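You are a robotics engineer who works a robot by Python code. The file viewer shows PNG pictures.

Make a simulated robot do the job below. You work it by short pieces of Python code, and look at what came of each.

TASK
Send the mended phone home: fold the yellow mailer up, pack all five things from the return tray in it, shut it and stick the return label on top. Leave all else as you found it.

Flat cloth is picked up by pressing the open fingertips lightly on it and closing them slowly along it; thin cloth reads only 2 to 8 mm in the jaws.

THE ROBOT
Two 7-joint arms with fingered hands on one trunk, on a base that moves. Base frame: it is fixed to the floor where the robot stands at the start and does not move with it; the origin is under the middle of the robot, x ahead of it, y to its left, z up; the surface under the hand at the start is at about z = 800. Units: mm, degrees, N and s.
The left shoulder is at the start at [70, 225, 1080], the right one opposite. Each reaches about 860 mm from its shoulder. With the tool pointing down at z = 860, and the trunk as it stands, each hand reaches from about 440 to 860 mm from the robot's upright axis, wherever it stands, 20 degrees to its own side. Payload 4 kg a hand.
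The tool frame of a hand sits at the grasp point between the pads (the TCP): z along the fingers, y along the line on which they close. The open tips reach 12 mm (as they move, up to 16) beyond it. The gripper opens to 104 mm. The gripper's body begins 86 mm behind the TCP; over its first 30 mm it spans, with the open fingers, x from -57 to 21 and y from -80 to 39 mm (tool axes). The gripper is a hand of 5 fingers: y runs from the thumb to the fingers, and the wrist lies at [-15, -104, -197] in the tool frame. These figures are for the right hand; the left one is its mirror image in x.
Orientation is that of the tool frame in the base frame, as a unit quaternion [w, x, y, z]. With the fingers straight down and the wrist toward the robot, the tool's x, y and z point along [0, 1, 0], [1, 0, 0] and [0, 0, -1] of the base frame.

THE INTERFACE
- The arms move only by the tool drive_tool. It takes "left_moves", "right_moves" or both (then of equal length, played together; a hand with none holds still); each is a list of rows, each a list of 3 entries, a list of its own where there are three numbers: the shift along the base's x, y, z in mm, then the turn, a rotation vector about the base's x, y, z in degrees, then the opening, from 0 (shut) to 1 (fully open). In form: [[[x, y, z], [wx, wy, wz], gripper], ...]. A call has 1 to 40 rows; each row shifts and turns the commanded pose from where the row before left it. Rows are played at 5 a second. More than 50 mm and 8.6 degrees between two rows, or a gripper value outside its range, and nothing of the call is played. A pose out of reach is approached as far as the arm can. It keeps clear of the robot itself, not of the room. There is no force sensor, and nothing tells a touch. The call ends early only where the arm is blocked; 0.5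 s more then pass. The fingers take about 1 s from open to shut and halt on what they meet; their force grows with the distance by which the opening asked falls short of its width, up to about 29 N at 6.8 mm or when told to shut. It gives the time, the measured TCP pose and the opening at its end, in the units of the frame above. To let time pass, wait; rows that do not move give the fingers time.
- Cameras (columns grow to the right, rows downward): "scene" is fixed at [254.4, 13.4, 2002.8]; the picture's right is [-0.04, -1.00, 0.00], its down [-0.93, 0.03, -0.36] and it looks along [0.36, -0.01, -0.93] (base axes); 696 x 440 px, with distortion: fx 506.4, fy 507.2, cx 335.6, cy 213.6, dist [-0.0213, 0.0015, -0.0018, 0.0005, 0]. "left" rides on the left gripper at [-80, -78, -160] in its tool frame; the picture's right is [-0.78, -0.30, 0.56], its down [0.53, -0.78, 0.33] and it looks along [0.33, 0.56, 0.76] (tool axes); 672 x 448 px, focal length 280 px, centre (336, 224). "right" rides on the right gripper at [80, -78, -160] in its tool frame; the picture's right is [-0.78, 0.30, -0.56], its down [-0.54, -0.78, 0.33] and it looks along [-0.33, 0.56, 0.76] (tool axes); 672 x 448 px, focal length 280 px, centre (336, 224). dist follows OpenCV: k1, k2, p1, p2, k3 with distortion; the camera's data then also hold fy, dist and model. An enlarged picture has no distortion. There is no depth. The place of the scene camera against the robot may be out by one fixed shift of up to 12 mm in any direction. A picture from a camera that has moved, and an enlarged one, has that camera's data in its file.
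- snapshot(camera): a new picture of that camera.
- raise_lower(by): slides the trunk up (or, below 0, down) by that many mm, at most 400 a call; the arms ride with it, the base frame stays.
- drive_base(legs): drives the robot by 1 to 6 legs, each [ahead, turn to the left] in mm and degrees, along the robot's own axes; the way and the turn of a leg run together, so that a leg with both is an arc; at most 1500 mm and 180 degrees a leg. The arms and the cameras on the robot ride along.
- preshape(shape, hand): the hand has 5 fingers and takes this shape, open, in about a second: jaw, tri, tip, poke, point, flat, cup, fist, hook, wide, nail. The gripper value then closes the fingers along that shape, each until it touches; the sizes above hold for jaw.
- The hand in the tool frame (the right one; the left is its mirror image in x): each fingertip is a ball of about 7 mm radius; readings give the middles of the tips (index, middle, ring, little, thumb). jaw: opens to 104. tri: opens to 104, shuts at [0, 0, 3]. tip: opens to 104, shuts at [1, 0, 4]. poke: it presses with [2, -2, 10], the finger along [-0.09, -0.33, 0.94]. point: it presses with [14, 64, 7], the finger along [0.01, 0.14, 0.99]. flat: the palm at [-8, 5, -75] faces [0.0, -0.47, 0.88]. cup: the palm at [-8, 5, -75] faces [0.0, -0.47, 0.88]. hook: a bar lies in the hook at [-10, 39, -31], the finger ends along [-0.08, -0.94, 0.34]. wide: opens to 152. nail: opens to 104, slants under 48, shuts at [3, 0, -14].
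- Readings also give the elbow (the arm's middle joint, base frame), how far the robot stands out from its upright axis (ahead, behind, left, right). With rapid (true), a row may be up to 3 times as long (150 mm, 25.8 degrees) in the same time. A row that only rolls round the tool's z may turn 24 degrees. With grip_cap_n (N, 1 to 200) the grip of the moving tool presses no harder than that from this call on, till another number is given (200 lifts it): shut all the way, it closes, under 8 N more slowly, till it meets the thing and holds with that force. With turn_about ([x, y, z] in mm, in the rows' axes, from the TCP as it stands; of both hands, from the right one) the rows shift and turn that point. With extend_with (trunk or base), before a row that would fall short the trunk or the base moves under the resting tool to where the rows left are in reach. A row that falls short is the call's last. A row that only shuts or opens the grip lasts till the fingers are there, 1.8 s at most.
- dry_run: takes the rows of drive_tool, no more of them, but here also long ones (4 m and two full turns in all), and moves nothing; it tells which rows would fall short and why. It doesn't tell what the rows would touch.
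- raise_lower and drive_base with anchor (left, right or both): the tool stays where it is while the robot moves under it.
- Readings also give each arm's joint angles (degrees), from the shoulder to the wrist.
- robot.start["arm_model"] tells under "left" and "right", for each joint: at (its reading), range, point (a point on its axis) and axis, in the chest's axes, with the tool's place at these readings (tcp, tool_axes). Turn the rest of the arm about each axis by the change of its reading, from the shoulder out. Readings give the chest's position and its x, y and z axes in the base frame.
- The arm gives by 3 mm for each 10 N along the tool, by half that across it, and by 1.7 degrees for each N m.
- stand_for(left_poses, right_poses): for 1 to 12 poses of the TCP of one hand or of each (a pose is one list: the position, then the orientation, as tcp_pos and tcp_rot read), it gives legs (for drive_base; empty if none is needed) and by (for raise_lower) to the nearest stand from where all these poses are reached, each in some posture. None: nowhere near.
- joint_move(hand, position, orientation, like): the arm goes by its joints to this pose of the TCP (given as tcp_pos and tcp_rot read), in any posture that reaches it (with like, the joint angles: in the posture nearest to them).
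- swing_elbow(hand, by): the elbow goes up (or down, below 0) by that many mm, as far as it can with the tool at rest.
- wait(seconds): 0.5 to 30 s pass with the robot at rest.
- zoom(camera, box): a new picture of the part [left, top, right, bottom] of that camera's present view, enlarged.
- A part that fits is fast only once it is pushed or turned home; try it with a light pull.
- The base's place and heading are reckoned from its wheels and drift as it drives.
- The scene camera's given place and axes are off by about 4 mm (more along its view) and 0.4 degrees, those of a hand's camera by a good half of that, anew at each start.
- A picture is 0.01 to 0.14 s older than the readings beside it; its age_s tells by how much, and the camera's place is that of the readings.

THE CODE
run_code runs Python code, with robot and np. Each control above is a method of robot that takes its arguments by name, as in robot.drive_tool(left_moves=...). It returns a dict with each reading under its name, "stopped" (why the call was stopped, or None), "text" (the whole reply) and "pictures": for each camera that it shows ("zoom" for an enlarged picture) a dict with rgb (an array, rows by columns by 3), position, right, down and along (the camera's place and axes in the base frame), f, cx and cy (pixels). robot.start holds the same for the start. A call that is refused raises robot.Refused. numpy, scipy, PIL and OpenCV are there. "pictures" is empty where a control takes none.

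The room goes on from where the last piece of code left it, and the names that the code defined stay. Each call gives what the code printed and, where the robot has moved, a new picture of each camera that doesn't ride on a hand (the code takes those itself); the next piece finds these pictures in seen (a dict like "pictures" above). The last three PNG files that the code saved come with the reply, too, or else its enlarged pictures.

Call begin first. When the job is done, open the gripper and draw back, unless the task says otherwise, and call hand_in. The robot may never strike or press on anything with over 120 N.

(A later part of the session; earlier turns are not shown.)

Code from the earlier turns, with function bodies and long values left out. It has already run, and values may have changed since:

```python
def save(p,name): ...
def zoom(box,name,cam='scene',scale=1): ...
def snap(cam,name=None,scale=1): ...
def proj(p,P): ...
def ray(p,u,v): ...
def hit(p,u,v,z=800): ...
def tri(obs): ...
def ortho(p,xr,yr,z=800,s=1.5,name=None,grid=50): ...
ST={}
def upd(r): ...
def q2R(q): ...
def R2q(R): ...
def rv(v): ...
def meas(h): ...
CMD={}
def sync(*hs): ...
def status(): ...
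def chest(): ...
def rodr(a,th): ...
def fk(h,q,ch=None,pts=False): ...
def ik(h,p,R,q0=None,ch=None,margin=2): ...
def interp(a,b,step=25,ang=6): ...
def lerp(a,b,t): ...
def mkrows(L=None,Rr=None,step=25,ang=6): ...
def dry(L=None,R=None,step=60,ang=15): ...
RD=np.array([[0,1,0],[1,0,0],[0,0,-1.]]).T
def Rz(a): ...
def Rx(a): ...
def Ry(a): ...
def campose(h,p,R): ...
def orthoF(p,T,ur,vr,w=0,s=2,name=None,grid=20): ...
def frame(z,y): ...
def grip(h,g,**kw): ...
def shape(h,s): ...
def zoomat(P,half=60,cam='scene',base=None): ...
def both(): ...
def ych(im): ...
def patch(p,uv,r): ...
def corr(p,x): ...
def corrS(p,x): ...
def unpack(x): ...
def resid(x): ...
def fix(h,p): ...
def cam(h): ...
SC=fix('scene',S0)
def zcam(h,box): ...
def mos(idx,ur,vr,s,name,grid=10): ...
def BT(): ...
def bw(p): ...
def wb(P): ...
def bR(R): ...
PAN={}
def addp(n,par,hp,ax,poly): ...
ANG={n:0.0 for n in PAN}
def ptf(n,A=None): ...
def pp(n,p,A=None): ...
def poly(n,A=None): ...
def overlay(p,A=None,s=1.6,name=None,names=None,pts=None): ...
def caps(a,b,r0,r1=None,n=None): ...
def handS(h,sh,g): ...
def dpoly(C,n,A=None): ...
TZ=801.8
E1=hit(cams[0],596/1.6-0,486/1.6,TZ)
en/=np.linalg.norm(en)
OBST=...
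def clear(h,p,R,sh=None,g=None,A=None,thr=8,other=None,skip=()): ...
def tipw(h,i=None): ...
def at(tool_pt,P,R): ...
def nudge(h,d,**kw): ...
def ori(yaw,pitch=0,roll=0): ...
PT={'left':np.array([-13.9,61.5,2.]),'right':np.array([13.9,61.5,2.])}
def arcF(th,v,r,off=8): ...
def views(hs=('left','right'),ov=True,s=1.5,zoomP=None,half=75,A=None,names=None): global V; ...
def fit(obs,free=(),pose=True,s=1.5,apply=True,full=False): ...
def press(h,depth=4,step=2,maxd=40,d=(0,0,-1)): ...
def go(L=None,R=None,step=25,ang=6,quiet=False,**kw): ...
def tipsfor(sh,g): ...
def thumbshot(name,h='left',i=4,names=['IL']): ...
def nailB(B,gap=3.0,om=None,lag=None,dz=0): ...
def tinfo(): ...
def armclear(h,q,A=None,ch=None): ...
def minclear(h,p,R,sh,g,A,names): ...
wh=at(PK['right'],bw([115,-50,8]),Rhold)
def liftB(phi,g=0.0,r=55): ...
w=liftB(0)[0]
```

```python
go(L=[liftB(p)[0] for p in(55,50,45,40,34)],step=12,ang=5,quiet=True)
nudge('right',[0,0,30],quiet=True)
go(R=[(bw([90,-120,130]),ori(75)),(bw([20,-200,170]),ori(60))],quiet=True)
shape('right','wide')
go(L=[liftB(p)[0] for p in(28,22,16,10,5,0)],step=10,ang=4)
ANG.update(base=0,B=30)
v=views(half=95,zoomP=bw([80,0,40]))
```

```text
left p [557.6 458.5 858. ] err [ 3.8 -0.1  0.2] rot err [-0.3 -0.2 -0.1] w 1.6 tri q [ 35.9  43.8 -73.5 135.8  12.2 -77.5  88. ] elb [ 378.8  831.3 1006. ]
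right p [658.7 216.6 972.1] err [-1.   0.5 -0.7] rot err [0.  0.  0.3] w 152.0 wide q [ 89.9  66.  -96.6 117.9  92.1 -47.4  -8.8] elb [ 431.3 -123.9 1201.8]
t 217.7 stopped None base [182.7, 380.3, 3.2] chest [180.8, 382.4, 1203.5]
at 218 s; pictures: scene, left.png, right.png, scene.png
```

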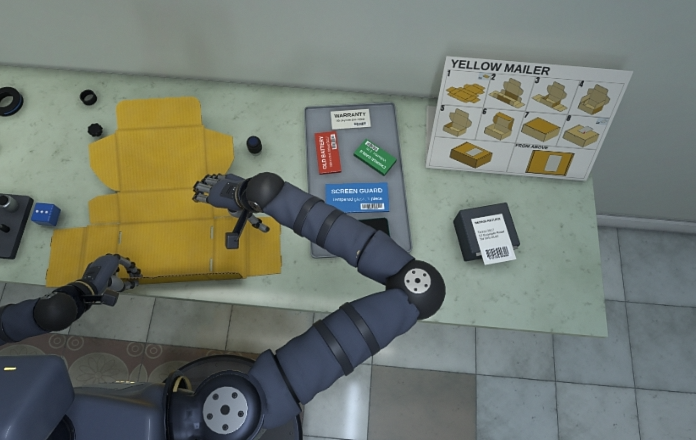

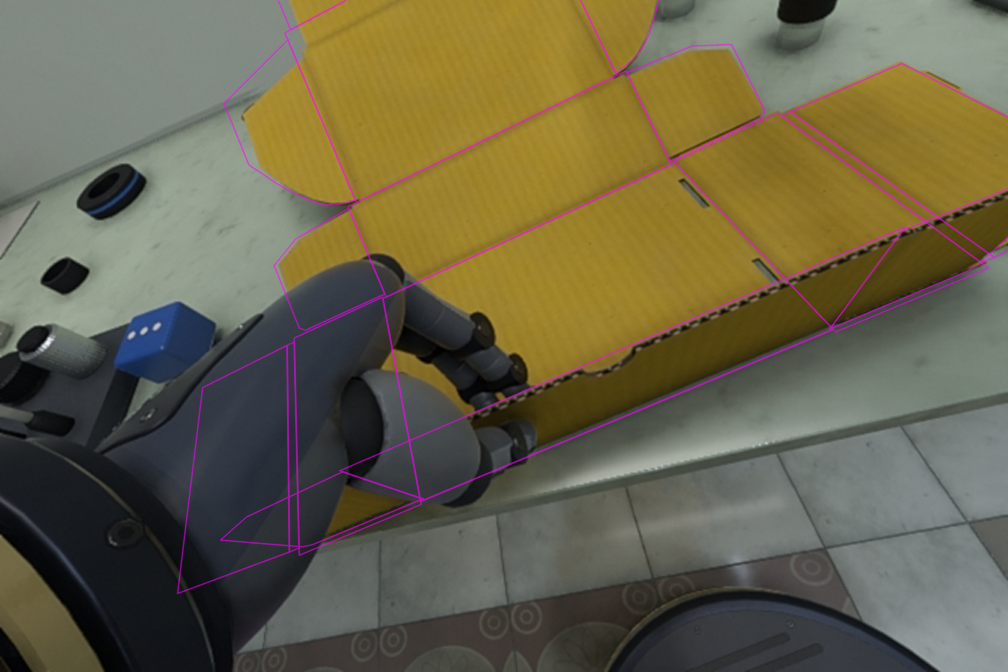

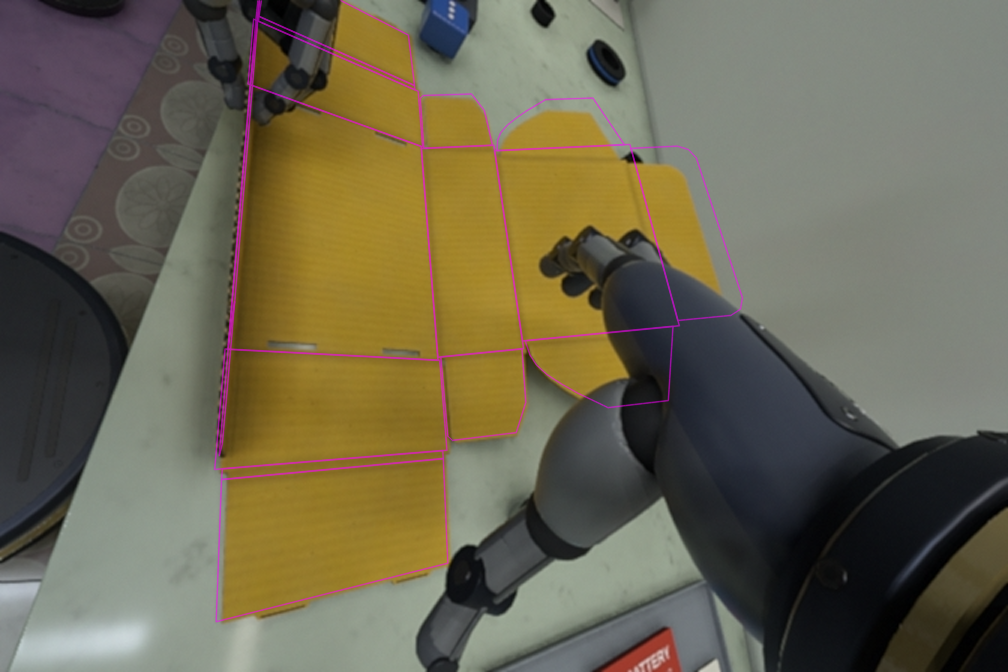

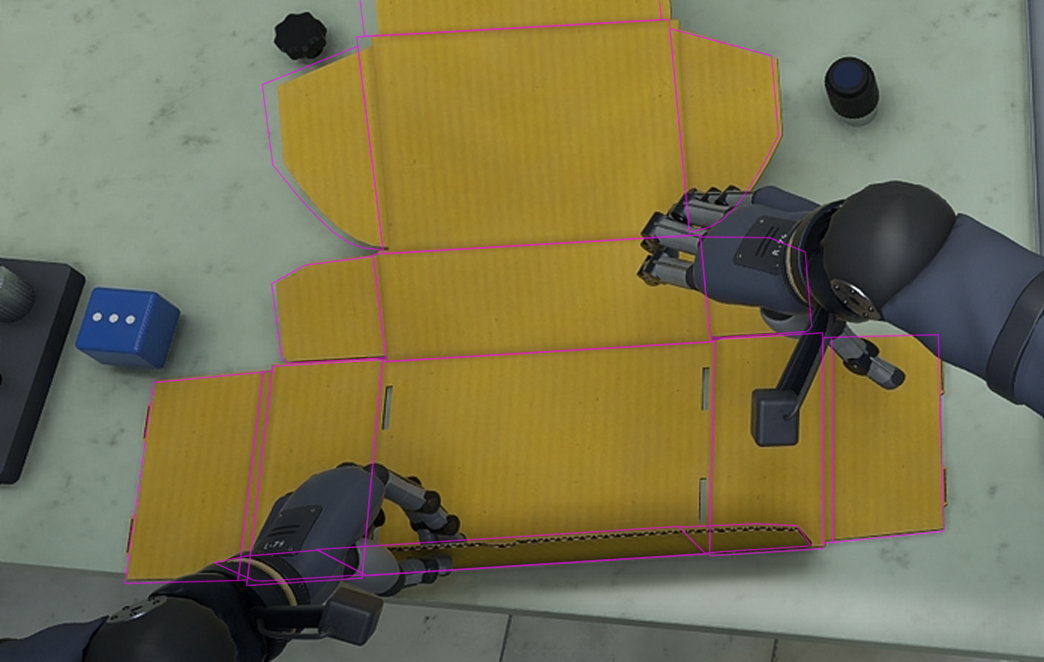

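```python
fit([('scene','base',(58.5,114),(390,387)),('scene','base',(58.5,-114),(706,368)),('scene','base',(-26,-114),(703,479)),('scene','IL',(-74,284),(127,579)),('scene','IR',(74,-284),(938,335)),('scene','WL',(283,180),(279,86)),('scene','WR',(283,-180),(773,57)),('left','WL',(283,180),(242,116)),('left','BR',(141,-192),(731,46)),('scene','BL',(141,192),(274,285)),('right','BL',(141,192),(472,97)),('right','IR',(-74,-284),(223,619))],['B','lid'])
wh=(bw([18,-22,-1]),ori(82))
print(clear('right',*wh,other=meas('left'),thr=15))
go(R=[(bw([18,-60,110]),ori(82)),wh],quiet=True); press('right',5.5)
grip('left',0.4)
w=liftB(0)[0]
go(L=[(w[0]+[0,20,55],w[1]),(bw([-30,190,140]),ori(-40,0))],quiet=True)
shape('left','point')
def minclear2(h,p,R,sh,g,A,ex=('itip',)):
    S,lab=handS(h,sh,g); k=~np.isin(lab,ex); C=(p+S[:,:3]@R.T)[k]; r=S[k,3]
    d={n:(dpoly(C,n,A)-r) for n in PAN}
    s=(C-E1)@en; dz=C[:,2]-TZ; d['table']=np.where(s>0,dz,np.hypot(s,np.maximum(dz,0)))-r
    for n,(c,rr,zt) in OBST.items(): d[n]=np.hypot(np.maximum(np.linalg.norm(C[:,:2]-c,axis=1)-rr,0),np.maximum(C[:,2]-zt,0))-r-8
    D=np.min(list(d.values()),0); fing=np.isin(lab[k],('idist',))
    return D[~fing].min(),D[fing].min()
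def AB(th): return dict(ANG,B=th,lid=np.interp(th,[27,90,100,140],[-4,0,0,-40]))
for th in(27,45,65,90,115,137):
    A=AB(th); c=pp('B',[150,108,-8.5],A); res=[]
    for yaw in range(-150,-49,15):
        for pit in(-15,0,15,30,45):
            for roll in(-40,-20,0,20,40):
                R=bR(Rz(yaw)@Ry(-pit)@Rx(roll)@RD); w=at(PT['left'],c,R)
                a,b=minclear2('left',*w,'point',1,A); res.append((min(a,12)+2*min(b,0),yaw,pit,roll,round(a),round(b),w))
    res.sort(key=lambda x:-x[0]); n=0
    for x in res[:40]:
        q,e=ik('left',*x[6])
        if e<1: print(th,x[1:6],q.round()); n+=1
        if n>4: break
```

```text
box [635.4 414.8 802.8] 1.36 shift [ 0.6 -0.7 -0. ] {'B': np.float64(27.5), 'lid': np.float64(-5.0)} res [0.4, 0.4, 0.3, 2.1, 1.2, 2.1, 3.0, 0.6, 0.5, 2.2, 0.8, 3.2]
['base:idist 11', 'base:itip 6', 'base:mdist 8', 'base:mtip 2', 'base:rdist 11', 'base:rtip 5', 'base:thumb 8', 'base:ttip 5', 'SR:ttip 13', 'table:idist 13', 'table:itip 8', 'table:mdist 10', 'table:mtip 4', 'table:rdist 13', 'table:rtip 7', 'table:thumb 10', 'table:ttip 7']
pressed 7 err 6.6 tips z [809.7 809.8 812.7 832.4 808.8]
27 (-60, -15, 40, 19, -6) [ 62.  42. -84. 104.  30. -60.  -5.]
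27 (-60, -15, 20, 19, -6) [ 65.  40. -80.  93.  57. -60. -14.]
27 (-60, 0, 40, 13, -6) [ 50.  48. -76. 106.  18. -44.   3.]
27 (-120, -15, 20, 12, -6) [  68.   28.  -73.   60.   95.  -71. -107.]
27 (-105, -15, 20, 16, -6) [ 64.  33. -71.  70.  87. -65. -86.]
45 (-60, -15, 40, 19, -6) [ 63.  43. -83. 108.  31. -63.  -5.]
45 (-75, -15, 40, 20, -6) [ 64.  47. -83. 105.  43. -49. -25.]
45 (-90, -15, 40, 17, -6) [ 65.  48. -82.  99.  62. -41. -54.]
45 (-105, -15, 40, 12, -6) [ 58.  45. -69.  90.  81. -47. -89.]
45 (-75, 0, 40, 17, -6) [ 57.  53. -81. 104.  41. -30. -22.]
65 (-60, 15, 40, 13, -6) [ 32.  54. -61. 114.   5. -32.  12.]
65 (-60, 0, 40, 10, -6) [ 51.  52. -75. 116.  20. -50.   4.]
65 (-60, 15, -40, -2, 1) [ 50.  26. -40.  40. 110. -89. -57.]
90 (-105, 0, -20, 13, 3) [  70.   12.  -56.   24.   91. -105.  -89.]
90 (-120, -15, -20, 12, 2) [  74.    6.  -66.   27.   83. -107.  -92.]
115 (-150, -15, -20, 14, 4) [  74.    4.  -75.   37.   82. -111. -109.]
115 (-150, 0, 0, 16, 4) [  71.   10.  -67.   35.   93. -109. -126.]
115 (-150, 15, 20, 17, 4) [  69.    7.  -49.   14.   93. -113. -148.]
115 (-135, -15, -20, 17, 4) [  73.    9.  -72.   40.   85. -109.  -96.]
115 (-135, 0, 0, 15, 4) [  68.   20.  -67.   48.   99. -101. -110.]
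137 (-150, -15, -20, 16, 6) [  72.   10.  -77.   49.   85. -110. -103.]
137 (-150, 0, 0, 18, 6) [  70.   17.  -74.   47.  100. -104. -121.]
137 (-150, 15, 20, 18, 5) [  64.   18.  -62.   35.  109. -107. -139.]
137 (-135, -15, -20, 19, 6) [  71.   14.  -75.   51.   89. -107.  -90.]
137 (-135, 0, -20, 25, 6) [  71.    5.  -69.   24.   90. -113. -109.]
at 230 s; pictures: scene
```

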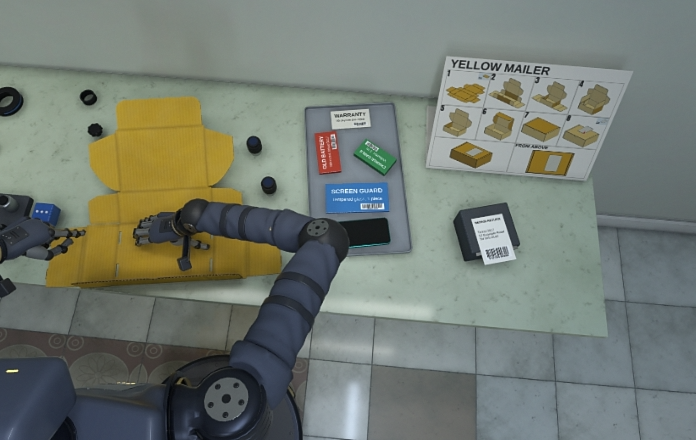

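```python
fd=np.array([-0.04,0.41,0.91]); fd/=np.linalg.norm(fd)
Ft=frame(fd,[0,1,0])   # columns: side, dorsal, along (tool axes)
def fingerR(d,dors): return frame(d,dors)@Ft.T
def wallpose(th,r,v,beta,gam,rho,A=None,off=8.5):
    A=A or AB(th); Rw,_=ptf('B',A)
    b,g=np.radians([beta,gam]); d=np.array([np.cos(b)*np.sin(g),-np.cos(b)*np.cos(g),-np.sin(b)])
    dors=rodr(d,np.radians(rho))@np.array([0,0,-1.])
    c=pp('lid' if r>79 else 'B',[79.3+r,v,-off],A)
    return at(PT['left'],c,Rw@fingerR(d,dors))
seed=np.array([45,45,-60,100,20,-60,110.])
for th in(27,45,65,85,105):
    A=AB(th); res=[]
    for r,v in((95,122),(105,132)):
      for beta in(10,20,30):
        for gam in(-45,-30,-15,0,15):
          for rho in(-60,-40,-20,0,20,40,60):
            w=wallpose(th,r,v,beta,gam,rho,off=8.5+18*np.tan(np.radians(beta)))
            a,b=minclear2('left',*w,'point',1,A); res.append((min(a,12)+1*min(b,0),r,beta,gam,rho,round(a),round(b),w))
    res.sort(key=lambda x:-x[0]); n=0
    for x in res[:60]:
        q,e=ik('left',*x[7],q0=seed)
        if e<1: print(th,x[1:7],q.round()); n+=1
        if n>6: break
```

```text
27 (105, 20, 15, -20, 5, 3) [ 27.  26. -16.  73.  92. -68.  98.]
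27 (105, 30, 15, 0, 4, 4) [ 25.  34. -27.  85.  83. -53.  95.]
27 (105, 30, 0, 0, 4, 2) [ 34.  33. -31.  76.  87. -66.  82.]
27 (105, 20, 15, -40, 4, 3) [ 31.  25. -15.  66.  94. -75. 114.]
27 (95, 30, 0, 0, 3, 1) [ 33.  34. -32.  79.  87. -64.  84.]
27 (105, 30, 15, -20, 3, 4) [ 29.  32. -25.  81.  85. -61. 112.]
27 (105, 20, 0, 0, 1, 3) [ 33.  27. -20.  66.  91. -76.  70.]
45 (105, 20, 15, -20, 5, 3) [ 17.  27. -11.  83.  97. -61.  81.]
45 (105, 30, 15, 0, 5, 4) [ 14.  34. -21.  93.  86. -42.  78.]
45 (105, 30, 0, 0, 4, 2) [ 23.  38. -26.  90.  87. -52.  72.]
45 (95, 30, 0, 0, 3, 1) [ 23.  39. -31.  91.  88. -48.  74.]
45 (105, 20, 15, -40, 3, 3) [ 21.  26. -10.  79.  97. -68. 101.]
45 (105, 30, 15, -20, 3, 4) [ 18.  34. -21.  92.  87. -49.  98.]
45 (105, 20, 15, -60, 2, 2) [ 26.  25. -11.  72.  99. -74. 118.]
65 (105, 30, 15, 0, 5, 4) [  3.  29. -13.  96. 102. -35.  43.]
65 (105, 20, 15, -20, 5, 3) [  9.  29. -11.  88. 110. -53.  55.]
65 (105, 10, 15, -60, 4, 2) [ 22.  22.  -2.  71. 107. -83.  90.]
65 (105, 30, 0, 0, 3, 2) [ 12.  41. -25.  98.  96. -35.  50.]
65 (95, 30, 0, 0, 3, 1) [ 11.  40. -25.  98.  94. -34.  50.]
65 (105, 20, 15, -40, 3, 3) [ 11.  26.  -5.  87. 103. -62.  79.]
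65 (105, 30, 15, -20, 3, 3) [  5.  29. -11.  98.  95. -42.  70.]
85 (105, 30, 15, 0, 5, 3) [ 19.  51. -56.  92.  27.  31. 122.]
85 (105, 20, 15, -20, 4, 3) [ 35.  55. -74.  87.  21.  42. 152.]
85 (105, 30, 0, 0, 3, 2) [ 25.  58. -61.  99.  24.  19. 119.]
85 (105, 20, 0, 0, 3, 2) [ 38.  59. -75.  91.  15.  33. 133.]
85 (95, 30, 0, 0, 3, 1) [ 24.  56. -60.  98.  24.  19. 118.]
85 (105, 20, 15, -40, 3, 3) [  4.  28.  -7.  89. 120. -58.  49.]
85 (105, 30, 15, -20, 3, 3) [ 25.  56. -63.  96.  31.  28. 140.]
105 (105, 20, 15, -60, 3, 2) [  2.  19.   3.  85. 118. -73.  47.]
105 (105, 30, 0, -20, 2, 2) [ 15.  55. -56.  97.  26.  31. 116.]
105 (105, 20, 0, -20, 2, 3) [ 29.  59. -69.  92.  18.  39. 128.]
105 (95, 30, 0, -20, 1, 2) [ 15.  53. -56.  96.  25.  31. 116.]
105 (105, 10, 0, -20, 1, 3) [ 40.  58. -78.  85.   9.  48. 138.]
105 (105, 30, 15, -60, 1, 3) [ -5.  19.   2.  93. 120. -60.  48.]
105 (105, 20, -15, 0, 1, 0) [ 27.  62. -64.  98.  14.  27. 105.]
at 230 s; pictures: none, as the robot has not moved
```

```python
def upB(th,back=0,drop=0):
    om=np.interp(th,[27,35,60],[-1,12,18]); A=dict(AB(th),WL=om); Rw,_=ptf('B',A)
    b,g=np.radians([20,10]); d=np.array([np.cos(b)*np.sin(g),-np.cos(b)*np.cos(g),-np.sin(b)])
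    dors=rodr(d,np.radians(-20))@np.array([0,0,-1.])
    e=pp('WL',[183,150.3,-9.8],A)
    c=e+Rw@(d*(21-back)+[0,0,-drop])
    return at(PT['left'],c,Rw@fingerR(d,dors)),A
q=seed
for th,back,drop in[(27.5,45,4),(27.5,20,4),(27.5,0,4),(27.5,0,0),(35,0,0),(50,0,0),(70,0,0),(90,0,0),(103,0,0)]:
    w,A=upB(th,back,drop); q,e=ik('left',*w,q0=q)
    print(th,back,w[0],q.round(),round(e),clear('left',*w,A=A,other=meas('right'),thr=6),round(armclear('left',q,A)[0]))
print(clear('right',*meas('right'),A=AB(103),thr=15,skip=('base','table')))
w0=upB(27.5,45,4)[0]
r=dry(L=[(bw([100,200,150]),ori(0,0)),(w0[0]+[0,0,60],w0[1]),w0]+[upB(t)[0] for t in(27.5,50,70,90,103)],step=150,ang=25)
c,C=chest(); ch=(c+[70,0,0],C)
for th in(58,70,90):
    A=AB(th); res=[]
    for r_,v_ in((70,112),(70,120),(95,120)):
      cc=pp('B',[79.3+r_,v_,-8.5],A)
      for yaw in range(-135,-74,15):
        for pit in(0,15,30,45):
            for roll in(-60,-45,-30,-15,0):
                R=bR(Rz(yaw)@Ry(-pit)@Rx(roll)@RD); w=at(PT['left'],cc,R)
                a,b=minclear2('left',*w,'point',1,A); res.append((min(a,8)+2*min(b,0),r_,v_,yaw,pit,roll,round(a),round(b),w))
    res.sort(key=lambda x:-x[0]); n=0
    for x in res[:90]:
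        q,e=ik('left',*x[8],ch=ch)
        if e<1: print(th,x[1:8],q.round()); n+=1
        if n>4: break
```

```text
27.5 45 [776.9 598.3 899.5] [ 29.  30. -14.  69.  94. -76.  93.] 0 ['die:palm 5'] 133
27.5 20 [785.  575.3 893.8] [ 30.  27. -16.  68.  93. -75.  93.] 0 ['WL:idist 6'] 121
27.5 0 [791.5 557.  889.2] [ 31.  25. -17.  67.  91. -73.  93.] 0 ['BL:mcurl 5', 'WL:thumb 1', 'WL:ttip -1'] 111
27.5 0 [789.7 556.9 892.8] [ 31.  26. -17.  69.  91. -73.  94.] 0 ['WL:idist 4', 'WL:thumb 5', 'WL:ttip 1'] 114
35 0 [772.6 557.7 909.9] [ 26.  27. -14.  76.  92. -70.  91.] 0 ['WL:idist 4', 'WL:itip 5', 'WL:thumb 4', 'WL:ttip 1'] 114
50 0 [740.6 556.9 924.1] [ 16.  27.  -8.  86.  94. -65.  78.] 0 ['WL:idist 4', 'WL:itip 3', 'WL:thumb 4', 'WL:ttip 1'] 105
70 0 [695.2 555.8 927.6] [  6.  22.  -0.  92.  99. -62.  54.] 0 ['WL:idist 3', 'WL:itip 3', 'WL:thumb 3', 'WL:ttip 1'] 81
90 0 [653.  554.8 914.5] [ -0.  15.   7.  91. 106. -67.  25.] 0 ['WL:idist 3', 'WL:itip 3', 'WL:thumb 3', 'WL:ttip 1'] 45
103 0 [630.6 554.2 898.9] [ -1.  11.  10.  87. 111. -73.   6.] 0 ['WL:idist 3', 'WL:itip 2', 'WL:thumb 4', 'WL:ttip 2', 'table:wrist -3'] 21
['B:ldist -7', 'B:lprox -8', 'B:ltip -7', 'B:palm -10', 'B:rdist 4', 'B:rprox 3', 'B:rtip 11', 'lid:ldist 12', 'lid:lprox -6', 'lid:palm -17', 'lid:rprox 4', 'lid:wrist -20', 'T:wrist 2', 'SR:thumb 11', 'SR:ttip 9', 'WR:wrist -25']
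14 every row is in reach
left fingertips at the last pose, as now bent (base frame): [[692.0, 549.0, 909.0], [629.0, 607.0, 877.0], [625.0, 606.0, 862.0], [624.0, 607.0, 848.0], [668.0, 580.0, 909.0]]
70 (70, 120, -90, 0, -45, 8, 3) [  66.   14.  -60.   19.  101. -113.  -70.]
70 (70, 120, -75, 0, -60, 10, 4) [  63.   16.  -68.   13.  121. -113.  -58.]
90 (70, 112, -135, 0, -30, 20, 4) [  79.   -3. -137.   13.  151. -113. -114.]
90 (70, 112, -135, 0, -15, 14, 3) [  67.   17.  -66.   48.   95. -111.  -99.]
90 (70, 112, -135, 15, 0, 14, 3) [  61.   20.  -55.   44.  101. -110. -113.]
90 (70, 112, -120, 0, -30, 21, 4) [  70.   13.  -73.   33.  102. -113.  -88.]
90 (70, 112, -120, 0, -15, 14, 3) [  66.   26.  -69.   58.  103. -101.  -86.]
at 230 s; pictures: scene
```

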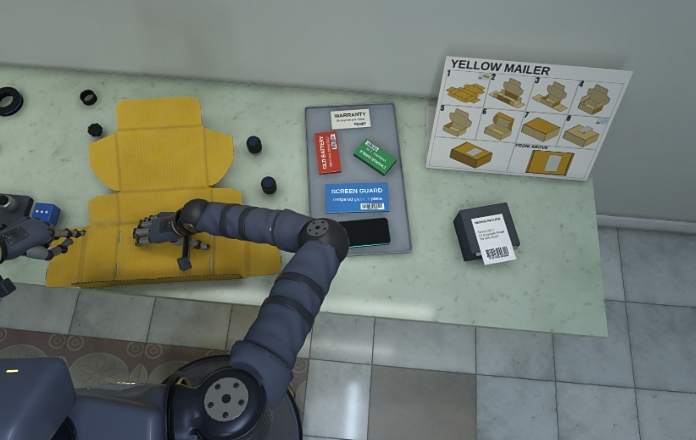

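```python
def holdF(u,lean,yaw=88,v=-10): 
    R=bR(Ry(-lean)@Rz(yaw)@RD); return at([3,0,-14.6],bw([u,v,8]),R)
for u,lean in((-35,5),(-30,10),(-25,15),(-20,20),(-12,25)):
    w=holdF(u,lean); out=[minclear('right',*w,'wide',1,ANG,['F','FR']),minclear('right',*w,'wide',1,dict(ANG,B=137),['B','BR'])]
    for B in(110,137):
        l=0
        while minclear('right',*w,'wide',1,dict(ANG,B=B,lid=l),['lid','WR','T'])<0 or l>-B+118: l-=2
        out.append(l)
    print(u,lean,np.round(out))
def chat(x,y,hd,z=1200): return (np.array([x,y,z],float),Rz(hd))
def behind(th,r_,v_,yaw,pit,roll):
    return at(PT['left'],pp('B',[79.3+r_,v_,-8.5],AB(th)),bR(Rz(yaw)@Ry(-pit)@Rx(roll)@RD))
for P in[(60,70,118,-110,10,-45),(60,70,118,-120,0,-45),(65,70,118,-115,10,-40),(75,70,114,-120,5,-30),(90,70,112,-120,0,-20),(110,70,110,-130,0,-10),(137,66,108,-130,0,-5)]:
    w=behind(*P); print(P,np.round(minclear2('left',*w,'point',1,AB(P[0]))),end=' ')
    for st in((250,380,3),(250,520,-15),(270,600,-25),(300,680,-35)):
        q,e=ik('left',*w,ch=chat(*st),q0=[60,30,-65,60,95,-90,-80]); print('| e%d q4 %d q6 %d'%(e,q[3],q[5]),end=' ')
    print()
for st in((250,380,3),(250,520,-15),(270,600,-25),(300,680,-35)):
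    q,e=ik('right',*holdF(-25,15),ch=chat(*st)); print(st,q.round(),round(e))
```

```text
-35 5 [ 17.   1.  -4. -44.]
-30 10 [ 16.   0.   0. -50.]
Traceback (most recent call last):
  File "code52", line 8, in <module>
    while minclear('right',*w,'wide',1,dict(ANG,B=B,lid=l),['lid','WR','T'])<0 or l>-B+118: l-=2
          ~~~~~~~~^^^^^^^^^^^^^^^^^^^^^^^^^^^^^^^^^^^^^^^^^^^^^^^^^^^^^^^^^^
  File "code43", line 7, in minclear
    return min((dpoly(C,n,A)-S[:,3]).min() for n in names)
  File "code43", line 7, in <genexpr>
    return min((dpoly(C,n,A)-S[:,3]).min() for n in names)
                ~~~~~^^^^^^^
  File "code17", line 90, in dpoly
    a,b=P[i],P[(i+1)%len(P)]; e=b-a; tt=np.clip((q-a)@e/(e@e),0,1); d=np.minimum(d,np.linalg.norm(q-a-tt[:,None]*e,axis=1))
                                        ~~~~~~~^^^^^^^^^^^^^^^^^^^
<run_path>.BrokenOff: this piece has run for an hour
at 230 s; pictures: none, as the robot has not moved
```

```python
for u,lean in((-50,0),(-45,3),(-40,6)):
    w=holdF(u,lean); out=[minclear('right',*w,'wide',1,ANG,['F','FR']),minclear('right',*w,'wide',1,dict(ANG,B=137),['B','BR'])]
    for B in(110,137):
        for l in range(0,-70,-3):
            if minclear('right',*w,'wide',1,dict(ANG,B=B,lid=l),['lid','WR','T'])>0 and B+l<115: break
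        out.append(l)
    print(u,lean,np.round(out))
def chat(x,y,hd,z=1200): return (np.array([x,y,z],float),Rz(hd))
def behind(th,r_,v_,yaw,pit,roll):
    return at(PT['left'],pp('B',[79.3+r_,v_,-8.5],AB(th)),bR(Rz(yaw)@Ry(-pit)@Rx(roll)@RD))
for P in[(60,70,118,-110,10,-45),(60,70,118,-120,0,-45),(65,70,118,-115,10,-40),(75,70,114,-120,5,-30),(90,70,112,-120,0,-20),(110,70,110,-130,0,-10),(137,66,108,-130,0,-5)]:
    w=behind(*P); print(P,np.round(minclear2('left',*w,'point',1,AB(P[0]))),end=' ')
    for st in((250,380,3),(250,520,-15),(270,600,-25),(300,680,-35)):
        q,e=ik('left',*w,ch=chat(*st),q0=[60,30,-65,60,95,-90,-80]); print('| e%d q4 %d q6 %d'%(e,q[3],q[5]),end=' ')
    print()
for st in((250,380,3),(250,520,-15),(270,600,-25),(300,680,-35)):
    q,e=ik('right',*holdF(-45,3),ch=chat(*st)); print(st,q.round(),round(e))
```

```text
-50 0 [  8.  12.  -3. -45.]
-45 3 [  9.  10.  -3. -42.]
-40 6 [ 11.   7.   0. -42.]
(60, 70, 118, -110, 10, -45) [13.  3.] | e47 q4 9 q6 -112 | e2 q4 9 q6 -112 | e0 q4 46 q6 -103 | e0 q4 63 q6 -90 
(60, 70, 118, -120, 0, -45) [10.  2.] | e44 q4 8 q6 -112 | e5 q4 10 q6 -112 | e0 q4 40 q6 -109 | e0 q4 57 q6 -99 
(65, 70, 118, -115, 10, -40) [14.  3.] | e39 q4 9 q6 -112 | e0 q4 22 q6 -112 | e0 q4 50 q6 -102 | e0 q4 65 q6 -90 
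(75, 70, 114, -120, 5, -30) [13.  3.] | e8 q4 7 q6 -112 | e0 q4 50 q6 -105 | e0 q4 66 q6 -95 | e0 q4 77 q6 -85 
(90, 70, 112, -120, 0, -20) [16.  3.] | e0 q4 50 q6 -106 | e0 q4 73 q6 -94 | e0 q4 84 q6 -85 | e0 q4 93 q6 -76 
(110, 70, 110, -130, 0, -10) [19.  4.] | e0 q4 66 q6 -102 | e0 q4 83 q6 -91 | e0 q4 92 q6 -83 | e0 q4 100 q6 -75 
(137, 66, 108, -130, 0, -5) [21.  6.] | e0 q4 77 q6 -96 | e0 q4 93 q6 -83 | e0 q4 101 q6 -75 | e0 q4 108 q6 -68 
(250, 380, 3) [ 61.  36. -99. 118.  52. -42.   2.] 0
(250, 520, -15) [  72.   36. -108.  111.   85.  -36.  -37.] 0
(270, 600, -25) [  69.   37. -102.  105.   98.  -45.  -59.] 0
(300, 680, -35) [ 68.  36. -97.  98. 105. -55. -76.] 0
at 230 s; pictures: none, as the robot has not moved
```

```python
nudge('right',[0,0,14],step=7,quiet=True)
wh=holdF(-44,3); go(R=(wh[0]+[0,0,6],wh[1]),step=15,quiet=True); press('right',5.5); print(wb(tipw('right')))
w0=upB(27.5,45,5)[0]
go(L=[(bw([60,200,150]),ori(0,0)),(w0[0]+[0,0,60],w0[1]),w0],ang=8)
ANG.update(B=27.5,lid=-5)
v=views(half=80,zoomP=bw([120,100,40]))
```

```text
pressed 7 err 6.3 tips z [809.6 810.6 814.5 836.5 810. ]
[[-43.5  74.7   6.8]
 [-25.9  73.6   7.8]
 [ -9.1  74.1  11.7]
 [  7.3  67.2  33.7]
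 [-44.8 -93.6   7.2]]
left p [778.8 598.3 897.9] err [ 1.4  0.  -0.7] rot err [0.1 0.1 0.1] w 0.0 point q [ 36.8  41.1 -39.2  68.  115.9 -62.7  88.1] elb [ 392.8  828.  1005.1]
right p [595.5 406.9 794.5] err [0.1 3.2 6.1] rot err [ 0.9 -0.4 -0.1] w 151.5 wide q [  71.2   32.7 -106.1  105.8   68.7  -32.    -9.3] elb [ 541.4   12.5 1101. ]
t 242.1 stopped None base [182.7, 380.3, 3.1] chest [179.4, 381.9, 1201.4]
at 242 s; pictures: scene, left.png, right.png, scene.png
```

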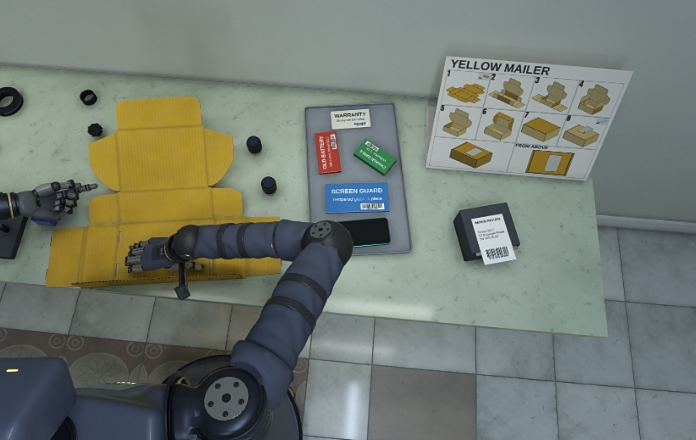

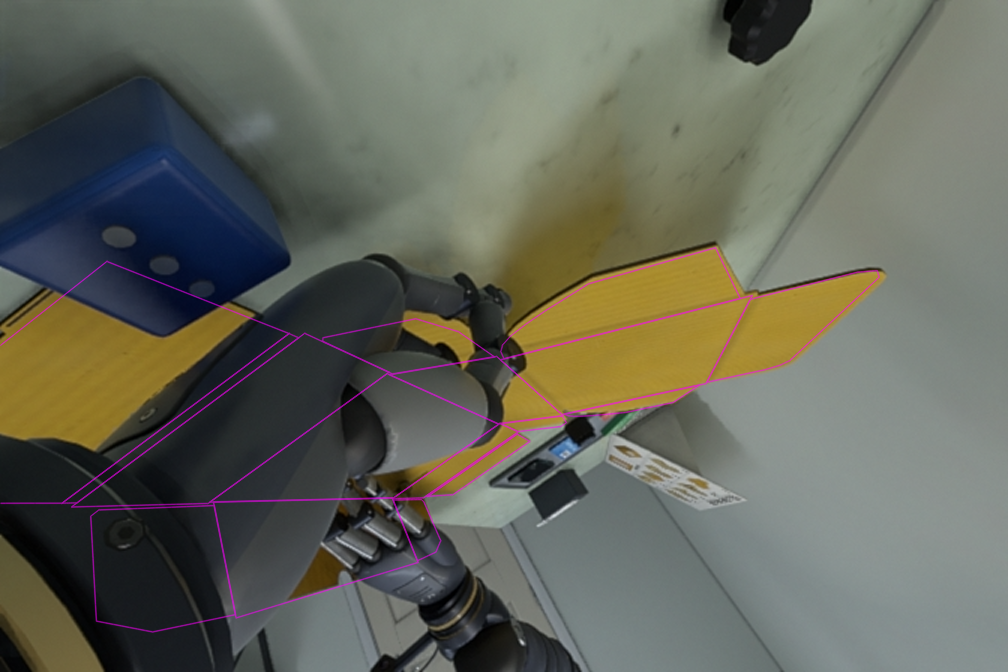

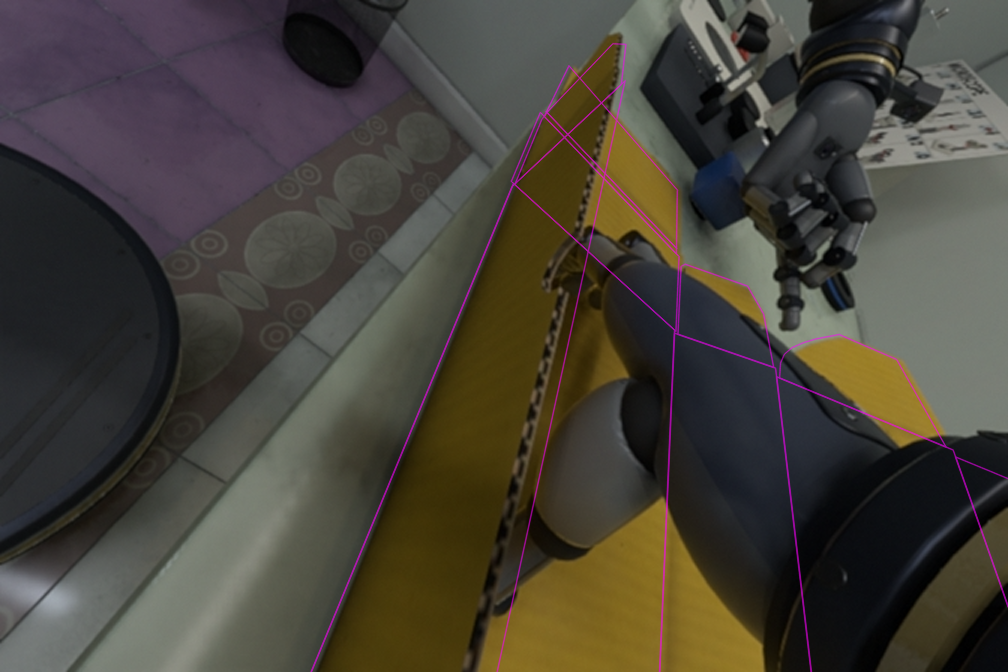

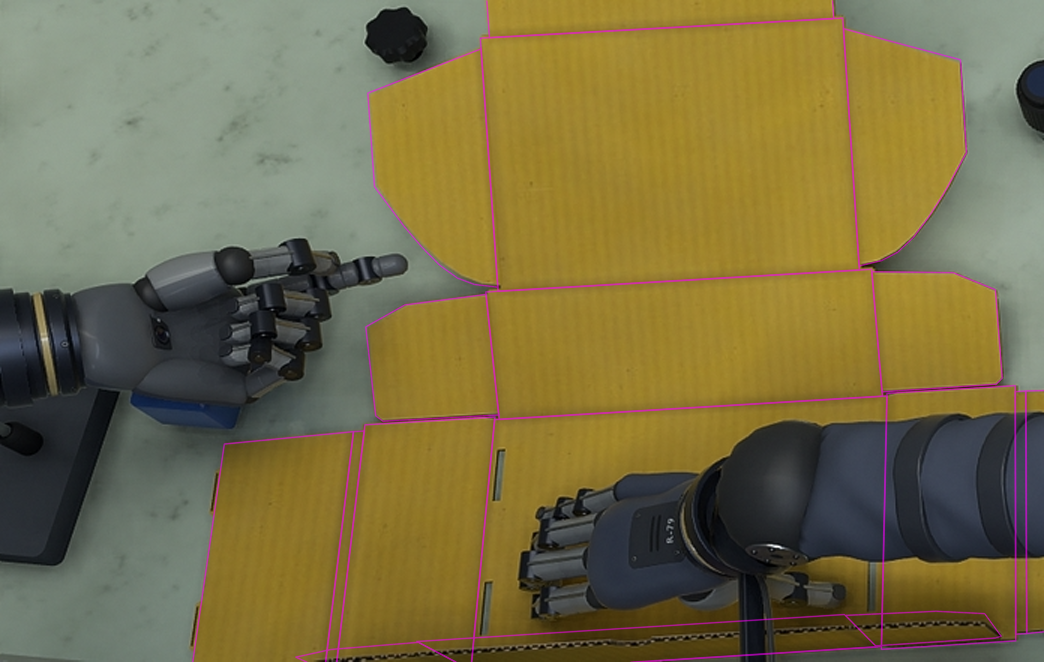

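```python
go(L=[upB(27.5,20,5)[0],upB(27.5,0,2)[0]],step=6,quiet=True)
go(L=[upB(t)[0] for t in(30,35,42,50,57,64,70)],step=8,ang=4)
ANG.update(upB(70)[1],F=83)
v=views(half=80,zoomP=bw([100,60,80]))
```

```text
left p [696.6 556.3 926.8] err [ 1.4  0.5 -0.8] rot err [0.2 0.2 0.4] w 95.9 point q [  9.7  39.6 -20.4  92.7 120.  -44.   47.1] elb [291.1 819.  949.9]
right p [595.6 407.1 794.3] err [0.2 3.4 5.9] rot err [ 0.8 -0.4 -0.1] w 152.2 wide q [  71.3   32.7 -106.   105.9   68.8  -32.1   -9.1] elb [ 541.7   14.  1101.6]
t 249.0 stopped None base [182.8, 380.3, 3.1] chest [180.7, 382.0, 1200.0]
at 249 s; pictures: scene, left.png, right.png, scene.png
```

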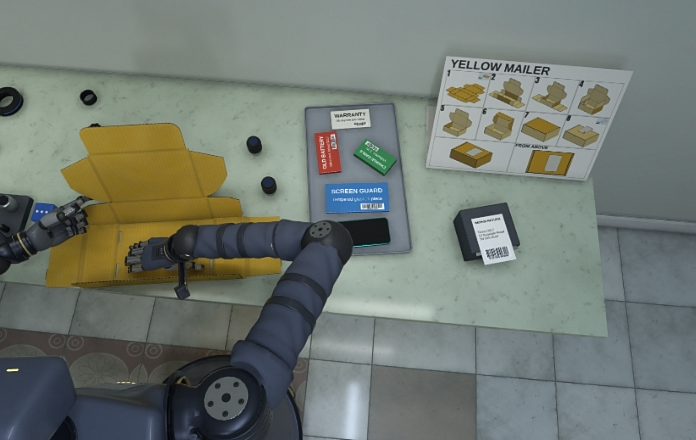

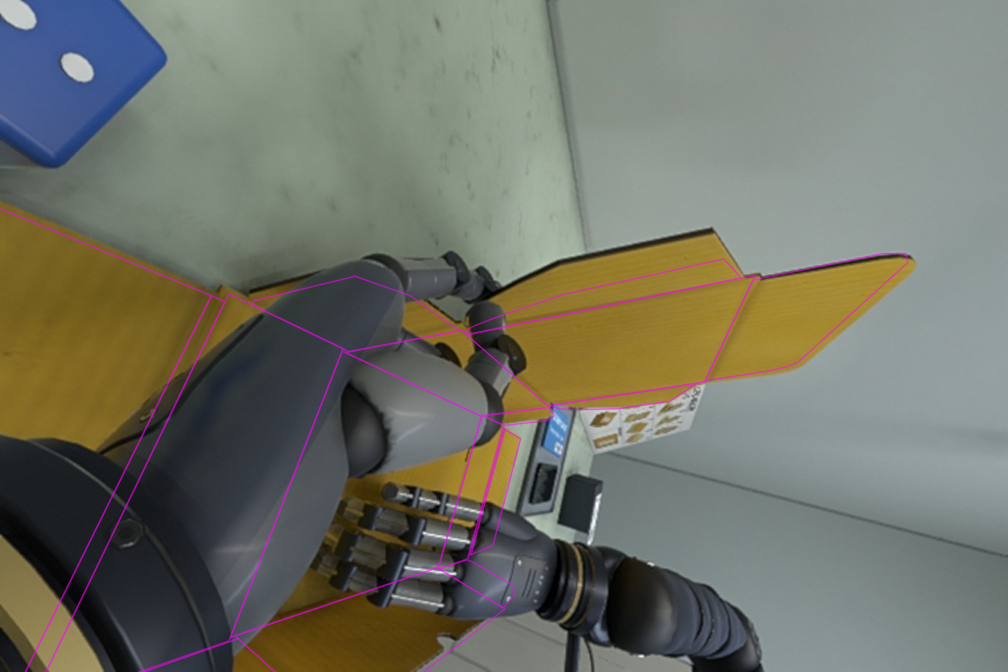

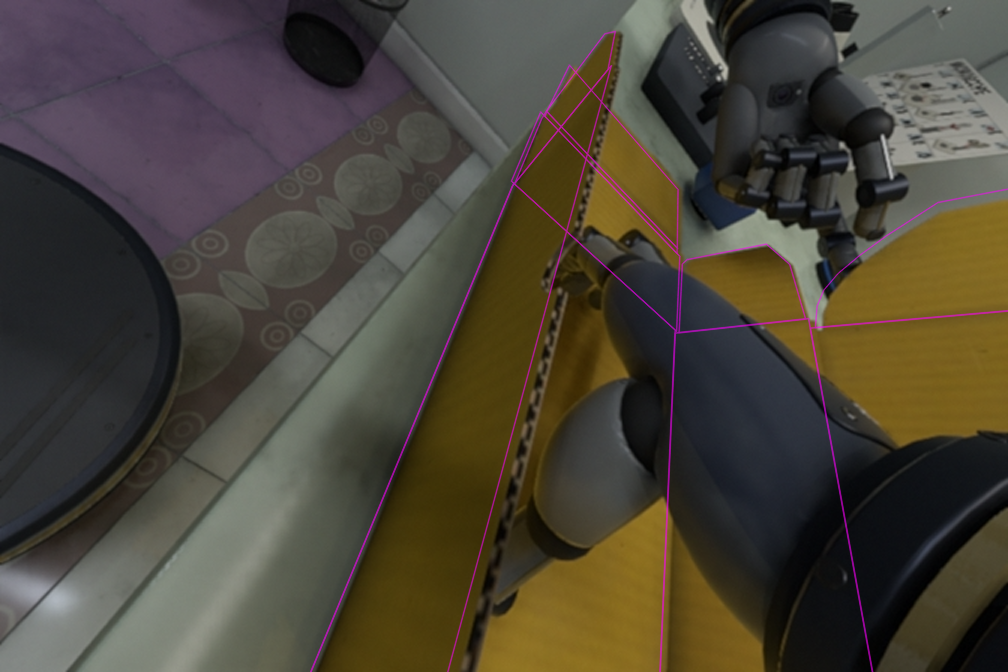

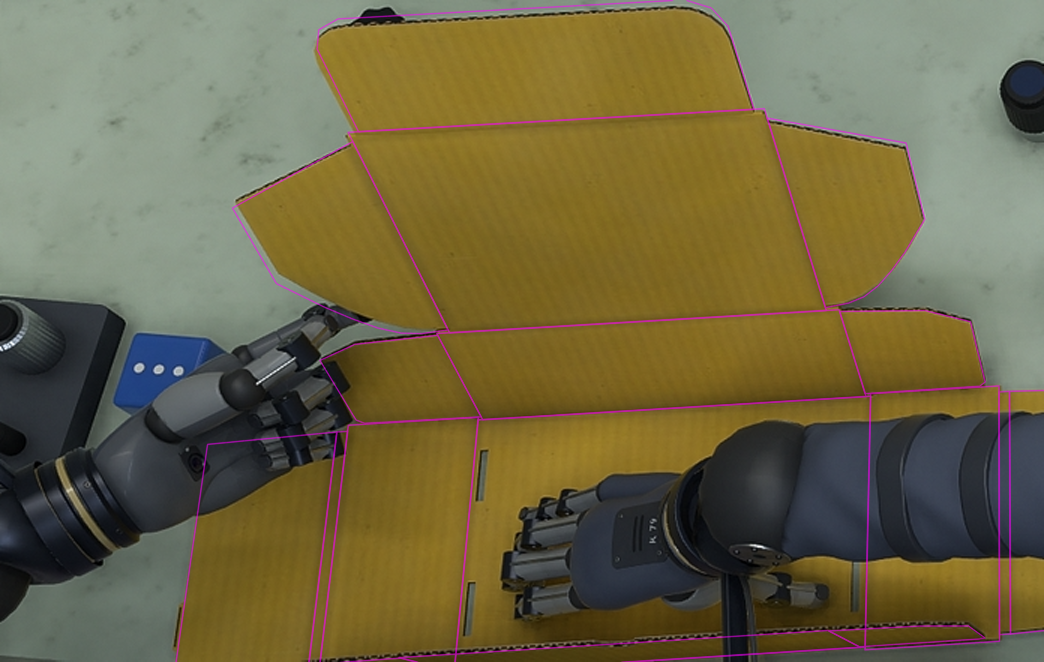

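```python
def upB(th,back=0,drop=0,gam=None,rho=None,beta=20):
    om=np.interp(th,[27,35,60],[-1,10,14]); A=dict(ANG,B=th,lid=np.interp(th,[27,90,108,140],[-4,0,0,-32]),WL=om); Rw,_=ptf('lid',A)
    gam=np.interp(th,[75,110],[10,-15]) if gam is None else gam
    rho=np.interp(th,[75,110],[-20,-5]) if rho is None else rho
    b,g=np.radians([beta,gam]); d=np.array([np.cos(b)*np.sin(g),-np.cos(b)*np.cos(g),-np.sin(b)])
    dors=rodr(d,np.radians(rho))@np.array([0,0,-1.])
    e=pp('WL',[182,149,-9.0],A)
    c=e+Rw@(d*(21-back)+[0,0,-drop])
    return at(PT['left'],c,Rw@fingerR(d,dors)),A
q=ST['left_joint angles']
for th in(75,85,95,103,110):
    w,A=upB(th); q,e=ik('left',*w,q0=q)
    print(th,w[0],q.round(),round(e),clear('left',*w,A=A,other=meas('right'),thr=10),round(armclear('left',q,A)[0]),armclear('left',q,A)[1])
r=dry(L=[upB(t)[0] for t in(75,85,95,103,110)])
```

```text
75 [686.7 554.2 925. ] [  7.  38. -18.  93. 121. -45.  41.] 0 ['WL:idist 3', 'WL:itip 3', 'WL:thumb 3', 'WL:ttip 0'] 76 [280.1 809.6 939.5]
85 [664.7 552.5 912.6] [  3.  36. -14.  95. 119. -46.  24.] 0 ['WL:idist 3', 'WL:itip 3', 'WL:thumb 3', 'WL:ttip -0'] 71 [262.2 801.9 931.7]
95 [646.8 552.2 896.6] [ -1.  34. -10.  97. 117. -47.   7.] 0 ['WL:idist 3', 'WL:iprox 9', 'WL:itip 3', 'WL:thumb 3', 'WL:ttip -1'] 64 [243.1 791.2 923.4]
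103 [635.6 553.  882.3] [ -5.  31.  -7.  98. 115. -47.  -7.] 0 ['WL:idist 3', 'WL:iprox 8', 'WL:itip 3', 'WL:thumb 4', 'WL:ttip -1'] 58 [227.1 779.6 916.3]
110 [627.9 554.5 871. ] [ -7.  30.  -5.  99. 113. -46. -17.] 0 ['WL:idist 3', 'WL:iprox 7', 'WL:itip 3', 'WL:thumb 4', 'WL:ttip -1'] 58 [213.6 772.4 913. ]
7 every row is in reach
left fingertips at the last pose, as now bent (base frame): [[687.0, 548.0, 898.0], [622.0, 612.0, 877.0], [622.0, 622.0, 863.0], [625.0, 629.0, 853.0], [654.0, 574.0, 902.0]]
at 249 s; pictures: scene
```

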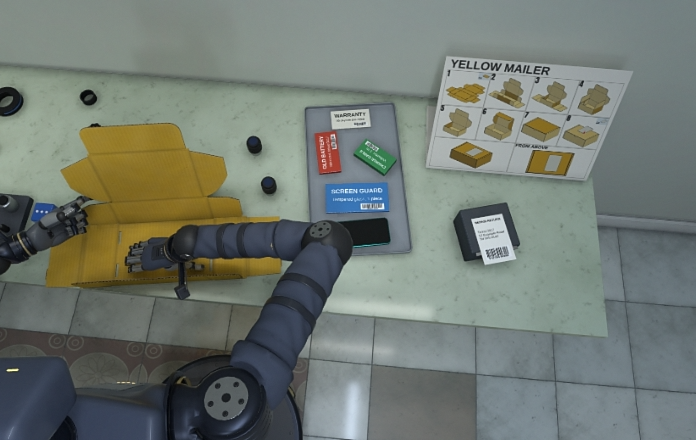

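```python
go(L=[upB(t)[0] for t in(75,80,85,90,95,100,105,110)],step=8,ang=4)
ANG.update(upB(110)[1],F=85)
overlay(fix('scene',zoomat(bw([60,30,120]),85,base=SC)),s=1.3,name='a.png')
go(L=[upB(t)[0] for t in(100,90,80,72,66)]+[upB(66,50,2)[0]],step=12,ang=5,quiet=True)
go(L=(CMD['left'][0]+[-30,30,50],CMD['left'][1]))
ANG.update(B=69,lid=-2,WL=0)
v=views(hs=('left',),half=85,zoomP=bw([60,30,80]))
```

```text
left p [629.5 554.5 872. ] err [ 1.6 -0.   1. ] rot err [ 0.1 -0.2 -0.1] w 95.9 point q [ -6.8  29.9  -4.7  99.1 112.9 -46.7 -16.8] elb [215.  771.7 912.4]
right p [595.3 407.3 794.5] err [-0.1  3.6  6.1] rot err [ 0.7 -0.3 -0.1] w 152.1 wide q [  71.3   32.6 -106.1  105.7   69.2  -32.2   -9.5] elb [ 543.9   12.9 1103.5]
t 253.9 stopped None base [182.7, 380.3, 3.1] chest [180.2, 381.8, 1200.4]
left p [660.1 630.7 976.5] err [ 1.7  0.2 -0.4] rot err [ 0.3 -0.1  0.3] w 0.0 point q [  1.5  53.2 -10.8  99.5 129.  -48.4  53. ] elb [ 249.4  872.4 1000.3]
right p [595.4 407.3 794.4] err [0.  3.6 6. ] rot err [ 0.9 -0.3 -0.1] w 152.1 wide q [  71.2   32.6 -106.1  105.6   69.2  -32.    -9.6] elb [ 543.9   12.9 1103.5]
t 259.8 stopped None base [182.7, 380.3, 3.1] chest [179.5, 381.1, 1201.0]
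at 260 s; pictures: scene, a.png, left.png, scene.png
```

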